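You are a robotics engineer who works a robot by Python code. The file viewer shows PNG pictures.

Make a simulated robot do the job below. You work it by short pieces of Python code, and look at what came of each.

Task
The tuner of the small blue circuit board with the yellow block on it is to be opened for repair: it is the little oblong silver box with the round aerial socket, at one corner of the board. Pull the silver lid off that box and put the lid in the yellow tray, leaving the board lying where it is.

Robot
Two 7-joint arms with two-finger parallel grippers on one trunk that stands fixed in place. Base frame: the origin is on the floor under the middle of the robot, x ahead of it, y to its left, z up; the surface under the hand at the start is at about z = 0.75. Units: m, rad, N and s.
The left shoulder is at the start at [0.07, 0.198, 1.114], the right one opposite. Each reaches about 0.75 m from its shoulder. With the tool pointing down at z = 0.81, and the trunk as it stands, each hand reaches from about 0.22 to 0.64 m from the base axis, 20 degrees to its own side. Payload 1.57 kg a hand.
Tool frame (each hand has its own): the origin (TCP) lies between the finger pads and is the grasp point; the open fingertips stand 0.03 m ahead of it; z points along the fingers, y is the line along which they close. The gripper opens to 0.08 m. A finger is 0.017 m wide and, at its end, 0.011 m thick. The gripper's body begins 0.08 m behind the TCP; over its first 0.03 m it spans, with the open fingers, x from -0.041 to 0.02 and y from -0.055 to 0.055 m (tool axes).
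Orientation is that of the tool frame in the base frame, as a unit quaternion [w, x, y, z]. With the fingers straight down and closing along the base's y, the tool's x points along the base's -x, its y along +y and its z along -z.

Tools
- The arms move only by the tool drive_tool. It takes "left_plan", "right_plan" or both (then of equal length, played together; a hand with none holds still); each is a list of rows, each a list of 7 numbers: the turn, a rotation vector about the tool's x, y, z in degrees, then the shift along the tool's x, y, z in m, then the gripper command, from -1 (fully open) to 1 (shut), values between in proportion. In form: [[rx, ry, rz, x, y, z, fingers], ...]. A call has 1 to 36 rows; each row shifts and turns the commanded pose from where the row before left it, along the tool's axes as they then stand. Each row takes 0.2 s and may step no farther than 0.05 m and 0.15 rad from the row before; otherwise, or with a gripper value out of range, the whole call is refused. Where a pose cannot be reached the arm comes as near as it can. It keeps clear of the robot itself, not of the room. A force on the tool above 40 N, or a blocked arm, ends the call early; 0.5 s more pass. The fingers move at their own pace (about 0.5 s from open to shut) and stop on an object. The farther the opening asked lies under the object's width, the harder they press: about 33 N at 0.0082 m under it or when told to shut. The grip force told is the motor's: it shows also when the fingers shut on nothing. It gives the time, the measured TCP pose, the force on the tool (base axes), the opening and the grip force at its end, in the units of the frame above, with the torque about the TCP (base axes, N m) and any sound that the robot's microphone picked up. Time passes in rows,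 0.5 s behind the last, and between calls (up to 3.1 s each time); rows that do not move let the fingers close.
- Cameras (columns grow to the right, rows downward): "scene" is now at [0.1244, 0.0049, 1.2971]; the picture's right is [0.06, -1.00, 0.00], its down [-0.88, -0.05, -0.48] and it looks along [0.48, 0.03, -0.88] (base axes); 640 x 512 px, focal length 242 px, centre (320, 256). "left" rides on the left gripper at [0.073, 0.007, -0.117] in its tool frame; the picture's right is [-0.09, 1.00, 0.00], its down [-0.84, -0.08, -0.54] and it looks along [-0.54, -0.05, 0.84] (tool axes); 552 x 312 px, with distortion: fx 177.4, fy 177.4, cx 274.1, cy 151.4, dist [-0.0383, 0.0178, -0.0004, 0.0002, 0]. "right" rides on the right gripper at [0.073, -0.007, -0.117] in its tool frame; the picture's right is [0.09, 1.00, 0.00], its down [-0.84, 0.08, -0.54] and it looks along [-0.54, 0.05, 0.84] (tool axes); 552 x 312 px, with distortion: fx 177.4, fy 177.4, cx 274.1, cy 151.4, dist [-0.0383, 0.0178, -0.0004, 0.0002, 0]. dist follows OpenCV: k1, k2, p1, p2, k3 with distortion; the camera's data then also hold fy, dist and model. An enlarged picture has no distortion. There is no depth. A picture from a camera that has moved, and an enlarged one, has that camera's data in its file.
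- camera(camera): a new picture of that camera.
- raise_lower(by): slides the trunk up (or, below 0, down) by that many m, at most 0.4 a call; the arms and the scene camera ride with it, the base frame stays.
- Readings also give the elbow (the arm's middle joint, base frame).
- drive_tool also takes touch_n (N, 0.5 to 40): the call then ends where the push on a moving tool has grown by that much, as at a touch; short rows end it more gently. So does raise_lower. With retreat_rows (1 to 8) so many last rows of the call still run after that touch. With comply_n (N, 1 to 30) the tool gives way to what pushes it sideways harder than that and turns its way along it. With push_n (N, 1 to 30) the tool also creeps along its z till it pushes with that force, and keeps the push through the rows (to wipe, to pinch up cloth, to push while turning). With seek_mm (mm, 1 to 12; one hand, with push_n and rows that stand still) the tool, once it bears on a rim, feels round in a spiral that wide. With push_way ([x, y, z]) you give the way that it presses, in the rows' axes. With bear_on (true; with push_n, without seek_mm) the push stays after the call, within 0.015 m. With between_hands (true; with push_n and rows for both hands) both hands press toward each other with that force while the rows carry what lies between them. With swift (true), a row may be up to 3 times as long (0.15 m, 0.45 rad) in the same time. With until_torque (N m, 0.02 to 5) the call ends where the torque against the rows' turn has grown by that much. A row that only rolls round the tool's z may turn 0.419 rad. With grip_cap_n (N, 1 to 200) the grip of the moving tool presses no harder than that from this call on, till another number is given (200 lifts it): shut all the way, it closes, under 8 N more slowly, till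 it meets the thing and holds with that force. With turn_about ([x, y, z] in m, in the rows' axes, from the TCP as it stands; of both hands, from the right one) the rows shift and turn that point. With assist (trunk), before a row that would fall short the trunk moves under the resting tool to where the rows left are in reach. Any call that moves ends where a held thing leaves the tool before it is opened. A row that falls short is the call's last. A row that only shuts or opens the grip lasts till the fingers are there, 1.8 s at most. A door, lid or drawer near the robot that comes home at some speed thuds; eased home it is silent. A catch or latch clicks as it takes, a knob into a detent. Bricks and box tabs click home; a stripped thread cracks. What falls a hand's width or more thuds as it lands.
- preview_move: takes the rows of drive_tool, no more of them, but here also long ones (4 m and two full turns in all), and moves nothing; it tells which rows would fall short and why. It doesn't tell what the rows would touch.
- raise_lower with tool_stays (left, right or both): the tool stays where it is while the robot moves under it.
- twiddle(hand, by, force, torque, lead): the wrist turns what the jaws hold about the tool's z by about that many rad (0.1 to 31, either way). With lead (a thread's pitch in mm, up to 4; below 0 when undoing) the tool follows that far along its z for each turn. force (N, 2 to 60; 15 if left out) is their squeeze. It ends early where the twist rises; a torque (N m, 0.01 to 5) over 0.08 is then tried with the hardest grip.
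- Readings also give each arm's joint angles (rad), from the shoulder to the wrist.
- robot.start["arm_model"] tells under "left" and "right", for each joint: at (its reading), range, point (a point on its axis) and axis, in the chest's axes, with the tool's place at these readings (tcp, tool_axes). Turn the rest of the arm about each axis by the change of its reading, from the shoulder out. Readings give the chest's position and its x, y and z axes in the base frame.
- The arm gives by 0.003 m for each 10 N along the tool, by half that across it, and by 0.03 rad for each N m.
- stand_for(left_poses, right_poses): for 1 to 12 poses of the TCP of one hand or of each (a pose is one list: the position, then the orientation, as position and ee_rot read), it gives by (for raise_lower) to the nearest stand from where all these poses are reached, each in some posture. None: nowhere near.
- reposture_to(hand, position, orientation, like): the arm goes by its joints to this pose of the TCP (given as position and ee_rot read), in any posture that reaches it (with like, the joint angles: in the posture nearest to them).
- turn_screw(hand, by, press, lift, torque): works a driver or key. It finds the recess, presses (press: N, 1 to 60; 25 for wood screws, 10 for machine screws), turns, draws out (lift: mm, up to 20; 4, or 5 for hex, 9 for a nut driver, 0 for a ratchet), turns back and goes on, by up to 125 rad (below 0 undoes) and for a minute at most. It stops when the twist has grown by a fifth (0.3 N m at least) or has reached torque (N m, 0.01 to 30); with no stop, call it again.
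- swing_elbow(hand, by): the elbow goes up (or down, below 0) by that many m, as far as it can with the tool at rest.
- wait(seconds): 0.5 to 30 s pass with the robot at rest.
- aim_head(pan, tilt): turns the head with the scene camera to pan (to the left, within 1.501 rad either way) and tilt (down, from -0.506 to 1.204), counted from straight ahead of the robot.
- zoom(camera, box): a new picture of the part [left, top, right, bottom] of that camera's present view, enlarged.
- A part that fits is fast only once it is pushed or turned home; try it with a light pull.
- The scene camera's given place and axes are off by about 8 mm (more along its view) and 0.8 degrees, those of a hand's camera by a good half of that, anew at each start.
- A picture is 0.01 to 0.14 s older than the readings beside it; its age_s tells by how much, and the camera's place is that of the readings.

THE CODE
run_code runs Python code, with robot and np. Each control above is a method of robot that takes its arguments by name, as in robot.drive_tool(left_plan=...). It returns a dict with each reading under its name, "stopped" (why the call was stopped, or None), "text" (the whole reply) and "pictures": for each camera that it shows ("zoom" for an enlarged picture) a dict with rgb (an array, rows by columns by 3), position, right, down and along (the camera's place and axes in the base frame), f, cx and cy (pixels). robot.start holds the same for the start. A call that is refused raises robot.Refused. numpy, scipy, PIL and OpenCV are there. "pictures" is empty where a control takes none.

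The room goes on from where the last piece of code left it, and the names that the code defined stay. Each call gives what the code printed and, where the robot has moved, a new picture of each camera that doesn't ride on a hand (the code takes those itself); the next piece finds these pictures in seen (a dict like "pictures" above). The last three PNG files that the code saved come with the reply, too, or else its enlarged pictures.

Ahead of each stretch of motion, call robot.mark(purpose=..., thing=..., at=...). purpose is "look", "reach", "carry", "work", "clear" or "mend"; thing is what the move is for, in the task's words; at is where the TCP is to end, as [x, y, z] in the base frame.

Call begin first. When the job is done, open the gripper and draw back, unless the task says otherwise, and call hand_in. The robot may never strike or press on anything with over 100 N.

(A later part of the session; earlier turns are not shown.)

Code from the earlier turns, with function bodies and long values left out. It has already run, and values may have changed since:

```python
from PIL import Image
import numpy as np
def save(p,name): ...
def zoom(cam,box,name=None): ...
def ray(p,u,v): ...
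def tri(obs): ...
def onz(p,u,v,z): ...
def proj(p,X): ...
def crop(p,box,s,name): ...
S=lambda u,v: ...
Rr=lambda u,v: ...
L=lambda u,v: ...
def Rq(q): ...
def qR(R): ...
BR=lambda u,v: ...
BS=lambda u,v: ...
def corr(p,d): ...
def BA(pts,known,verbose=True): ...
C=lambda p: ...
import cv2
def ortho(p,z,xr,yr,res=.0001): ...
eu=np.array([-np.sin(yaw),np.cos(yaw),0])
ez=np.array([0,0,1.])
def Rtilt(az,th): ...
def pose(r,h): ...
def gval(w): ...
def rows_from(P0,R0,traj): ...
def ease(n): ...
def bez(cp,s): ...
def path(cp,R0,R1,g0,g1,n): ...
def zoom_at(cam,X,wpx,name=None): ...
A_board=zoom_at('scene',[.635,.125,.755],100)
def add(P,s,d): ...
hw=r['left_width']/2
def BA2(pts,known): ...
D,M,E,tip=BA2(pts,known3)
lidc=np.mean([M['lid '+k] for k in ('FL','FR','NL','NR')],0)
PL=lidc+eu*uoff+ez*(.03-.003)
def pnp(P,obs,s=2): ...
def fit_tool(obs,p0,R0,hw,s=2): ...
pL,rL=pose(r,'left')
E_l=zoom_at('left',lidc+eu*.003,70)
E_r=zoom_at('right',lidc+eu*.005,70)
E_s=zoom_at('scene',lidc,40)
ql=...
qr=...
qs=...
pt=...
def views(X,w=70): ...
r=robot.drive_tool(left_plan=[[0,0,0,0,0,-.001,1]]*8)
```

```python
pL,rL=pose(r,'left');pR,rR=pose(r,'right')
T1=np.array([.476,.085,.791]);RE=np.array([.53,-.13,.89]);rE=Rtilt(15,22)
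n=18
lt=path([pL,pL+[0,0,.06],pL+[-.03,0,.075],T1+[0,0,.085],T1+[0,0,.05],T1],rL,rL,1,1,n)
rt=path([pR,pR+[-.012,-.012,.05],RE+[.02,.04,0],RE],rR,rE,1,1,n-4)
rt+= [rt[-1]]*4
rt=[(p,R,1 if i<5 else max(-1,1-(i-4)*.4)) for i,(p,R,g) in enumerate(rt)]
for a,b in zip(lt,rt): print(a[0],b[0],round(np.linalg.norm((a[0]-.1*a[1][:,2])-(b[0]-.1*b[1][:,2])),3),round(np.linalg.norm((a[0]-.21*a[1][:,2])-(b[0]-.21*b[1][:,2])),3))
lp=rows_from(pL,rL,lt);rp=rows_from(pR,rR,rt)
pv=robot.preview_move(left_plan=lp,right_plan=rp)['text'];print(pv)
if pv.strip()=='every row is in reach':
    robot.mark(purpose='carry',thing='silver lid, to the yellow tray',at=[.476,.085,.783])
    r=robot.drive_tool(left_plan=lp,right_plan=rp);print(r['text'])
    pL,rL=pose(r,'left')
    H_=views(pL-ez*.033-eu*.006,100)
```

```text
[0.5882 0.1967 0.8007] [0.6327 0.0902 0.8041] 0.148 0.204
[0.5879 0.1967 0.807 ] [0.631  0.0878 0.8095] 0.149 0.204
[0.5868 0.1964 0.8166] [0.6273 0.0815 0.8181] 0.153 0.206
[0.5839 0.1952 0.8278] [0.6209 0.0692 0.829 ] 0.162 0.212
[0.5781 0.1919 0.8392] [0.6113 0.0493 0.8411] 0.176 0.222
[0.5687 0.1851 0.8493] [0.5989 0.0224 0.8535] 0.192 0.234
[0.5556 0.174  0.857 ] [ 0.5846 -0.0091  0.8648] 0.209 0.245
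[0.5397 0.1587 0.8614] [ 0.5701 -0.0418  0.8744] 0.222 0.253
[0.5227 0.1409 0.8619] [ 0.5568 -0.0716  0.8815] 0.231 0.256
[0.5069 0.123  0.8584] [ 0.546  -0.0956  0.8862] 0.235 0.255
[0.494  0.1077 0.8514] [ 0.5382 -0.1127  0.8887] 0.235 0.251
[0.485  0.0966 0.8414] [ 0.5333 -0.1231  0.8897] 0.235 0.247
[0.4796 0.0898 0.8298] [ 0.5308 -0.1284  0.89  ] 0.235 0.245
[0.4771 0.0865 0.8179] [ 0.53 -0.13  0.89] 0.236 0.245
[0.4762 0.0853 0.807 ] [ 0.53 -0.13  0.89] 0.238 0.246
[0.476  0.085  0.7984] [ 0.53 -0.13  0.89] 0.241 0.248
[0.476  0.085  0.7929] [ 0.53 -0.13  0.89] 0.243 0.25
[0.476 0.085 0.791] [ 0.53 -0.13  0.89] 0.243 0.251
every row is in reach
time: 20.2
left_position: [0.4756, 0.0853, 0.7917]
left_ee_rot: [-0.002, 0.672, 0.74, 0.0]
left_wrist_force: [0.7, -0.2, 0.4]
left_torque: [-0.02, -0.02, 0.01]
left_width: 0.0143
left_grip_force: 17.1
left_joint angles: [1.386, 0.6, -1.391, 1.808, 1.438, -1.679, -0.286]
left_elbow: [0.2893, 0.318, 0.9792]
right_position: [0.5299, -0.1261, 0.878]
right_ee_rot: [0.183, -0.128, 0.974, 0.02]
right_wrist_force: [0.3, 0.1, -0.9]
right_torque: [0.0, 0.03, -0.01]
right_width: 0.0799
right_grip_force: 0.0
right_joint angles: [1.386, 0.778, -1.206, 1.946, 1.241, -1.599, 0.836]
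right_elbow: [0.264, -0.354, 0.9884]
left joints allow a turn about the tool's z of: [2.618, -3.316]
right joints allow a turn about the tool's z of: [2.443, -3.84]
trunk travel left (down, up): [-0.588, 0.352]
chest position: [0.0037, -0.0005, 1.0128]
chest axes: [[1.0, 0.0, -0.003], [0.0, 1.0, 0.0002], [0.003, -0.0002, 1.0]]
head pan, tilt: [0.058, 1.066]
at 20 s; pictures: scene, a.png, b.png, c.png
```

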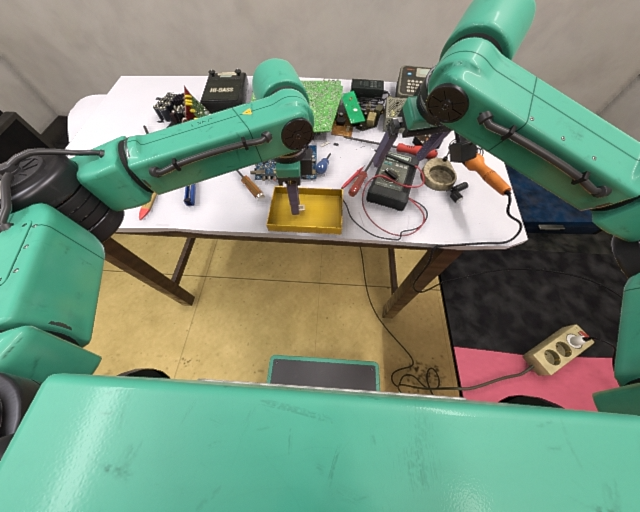

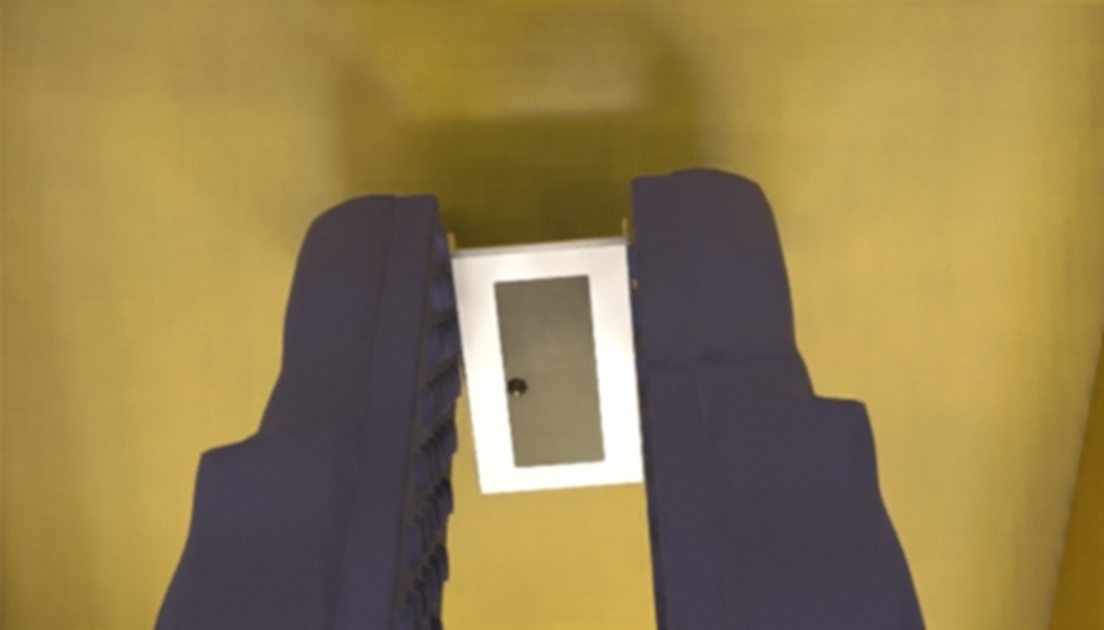

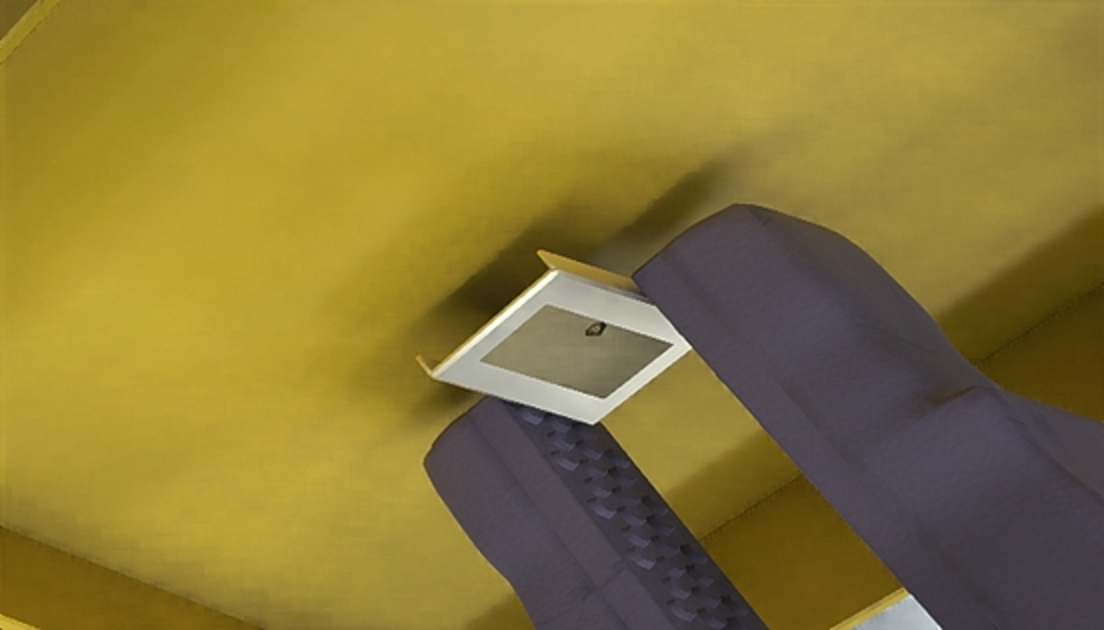

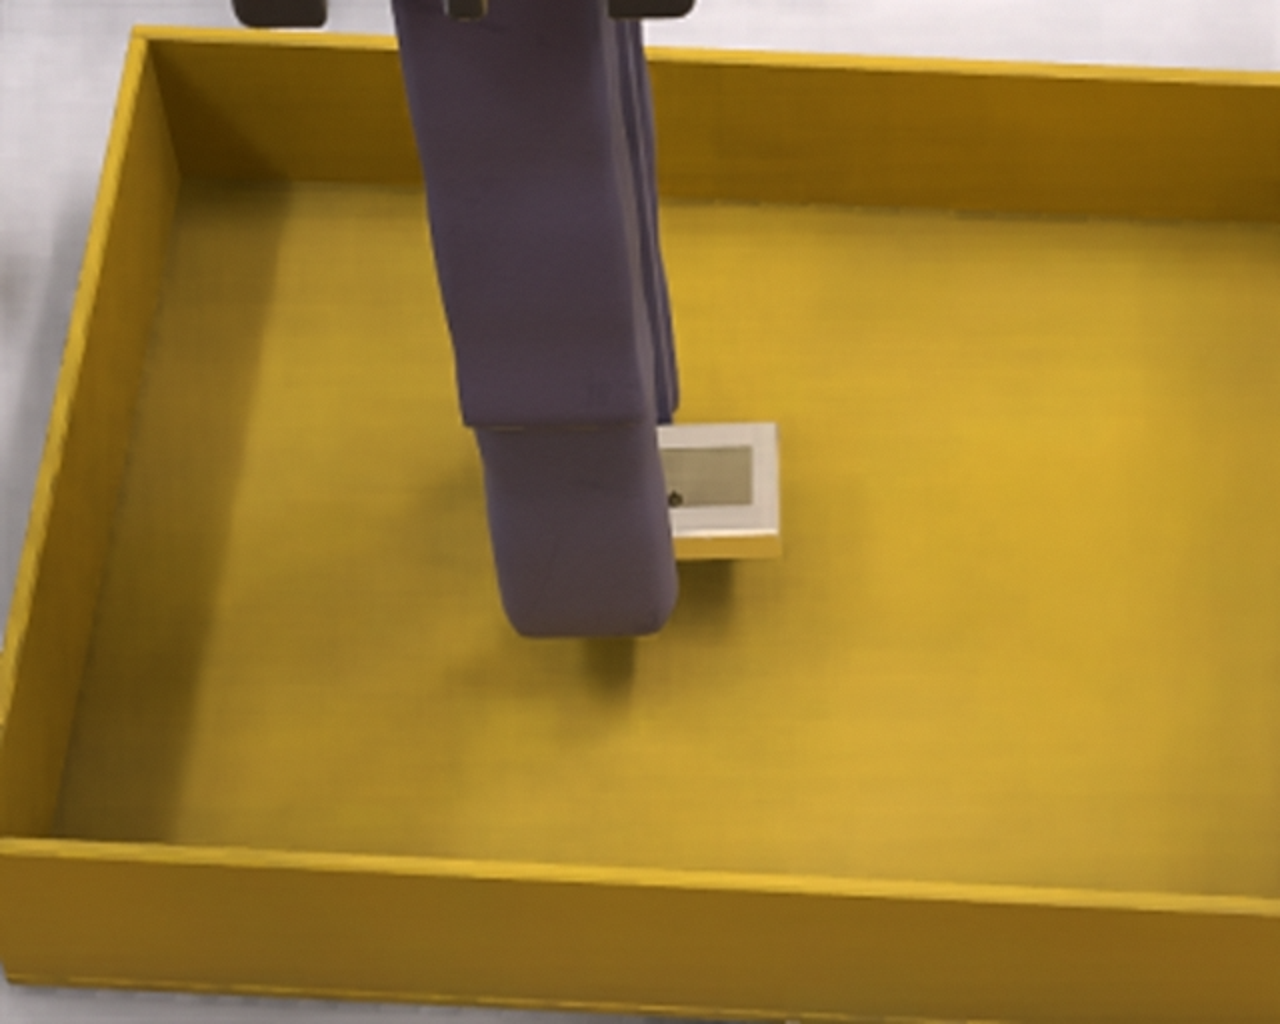

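```python
r=robot.drive_tool(left_plan=[[0,0,0,0,0,d,1] for d in (.003,.003,.002,.0015,.001,.001,.001)],touch_n=2)
print(r['stopped'],r['left_position'],r['left_wrist_force'],r['left_width'])
```

```text
stopped in row 7 (left hand): the force on the tool changed by as much as was asked; the commanded pose now lies on the row's line, as far along as the tool got [0.4754, 0.0841, 0.7822] [-0.8, 0.2, 2.5] 0.0143
at 22 s; pictures: scene
```

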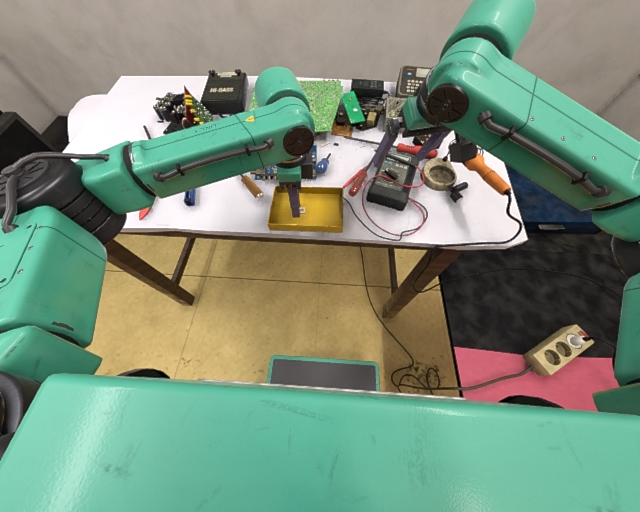

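```python
pL,rL=pose(r,'left');LE=np.array([.475,.23,.89])
robot.mark(purpose='clear',thing='silver lid in the yellow tray',at=[float(a) for a in LE])
g=gval(.035)
lt=path([pL,pL+[0,0,.07],pL+[0,.02,.105],LE],rL,rL,g,g,11)
lt=[(pL,rL,g)]+[(p,R,g if p[2]<.83 else -1) for p,R,_ in lt]
r=robot.drive_tool(left_plan=rows_from(pL,rL,lt));print(r['text'])
K=zoom_at('scene',[.56,.11,.755],150,'a.png');K2=zoom_at('left',lidc,70,'b.png');K3=zoom_at('scene',[.635,.125,.755],100)
o1=ortho(A_board,.756,(.53,.72),(0,.25),.0004);o2=ortho(K3,.756,(.53,.72),(0,.25),.0004)
Image.fromarray(np.hstack([o1,o2])).save('c.png')
print(cv2.phaseCorrelate(o1.mean(2)[60:380,120:500],o2.mean(2)[60:380,120:500]))
print({k:proj(C(K),M[k]).round(0) for k in ('tray FL','tray FR','tray NL','tray NR','hole','hole NR')})
```

```text
time: 25.2
left_position: [0.4748, 0.2313, 0.8875]
left_ee_rot: [0.0, 0.673, 0.74, -0.002]
left_wrist_force: [0.9, 0.1, -0.4]
left_torque: [0.01, -0.02, 0.03]
left_width: 0.0799
left_grip_force: 0.1
left_joint angles: [1.555, 0.97, -1.264, 1.848, 1.642, -1.852, -0.588]
left_elbow: [0.2334, 0.3922, 1.0182]
right_position: [0.5298, -0.1257, 0.878]
right_ee_rot: [0.183, -0.128, 0.975, 0.019]
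right_wrist_force: [-1.1, -0.1, -1.0]
right_torque: [-0.02, 0.0, -0.03]
right_width: 0.0799
right_grip_force: 0.0
right_joint angles: [1.393, 0.78, -1.213, 1.946, 1.244, -1.595, 0.838]
right_elbow: [0.2648, -0.3547, 0.9897]
left joints allow a turn about the tool's z of: [2.269, -3.491]
trunk travel left (down, up): [-0.586, 0.354]
chest position: [0.0035, 0.0, 1.0129]
chest axes: [[1.0, 0.0, -0.0028], [0.0, 1.0, -0.0003], [0.0028, 0.0003, 1.0]]
head pan, tilt: [0.058, 1.066]
((12.833191079270108, 7.367718547876024), 0.6241400417925934)
{'tray FL': array([257., 271.]), 'tray FR': array([551., 282.]), 'tray NL': array([222., 435.]), 'tray NR': array([546., 450.]), 'hole': array([180., 229.]), 'hole NR': array([411., 225.])}
at 25 s; pictures: scene, a.png, b.png, c.png
```

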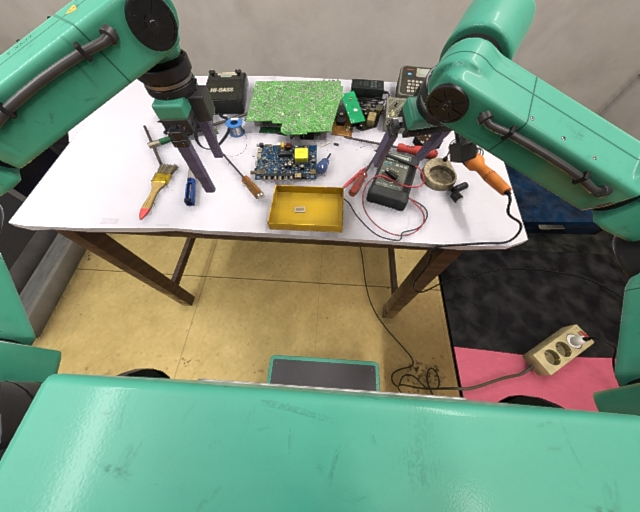

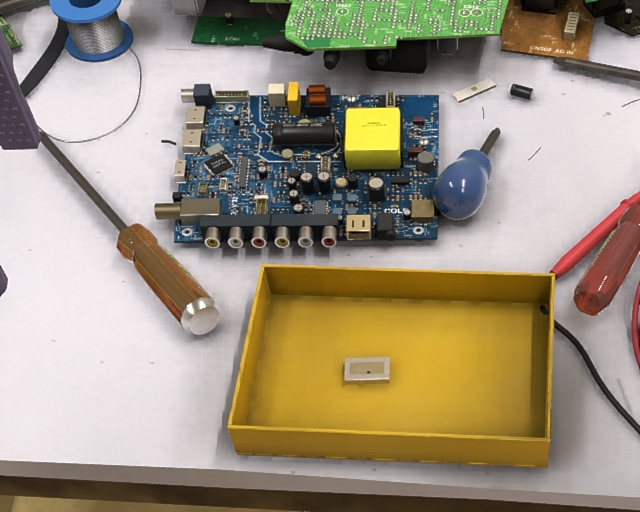

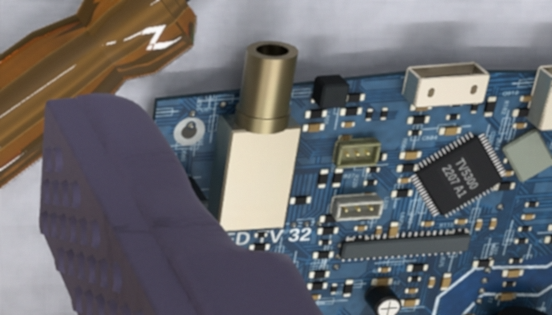

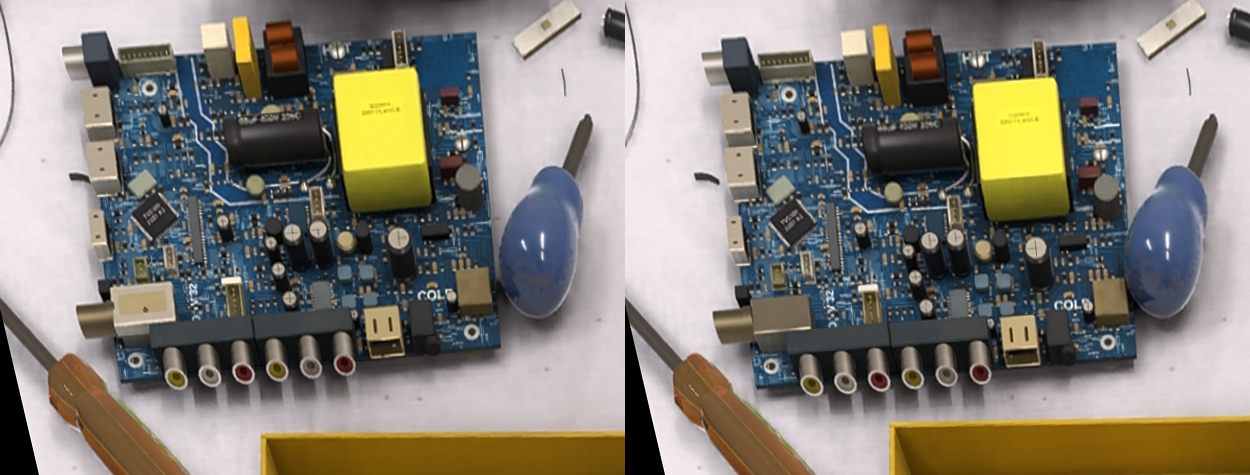

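Request:
hand_in()

```text
Handed in.
```

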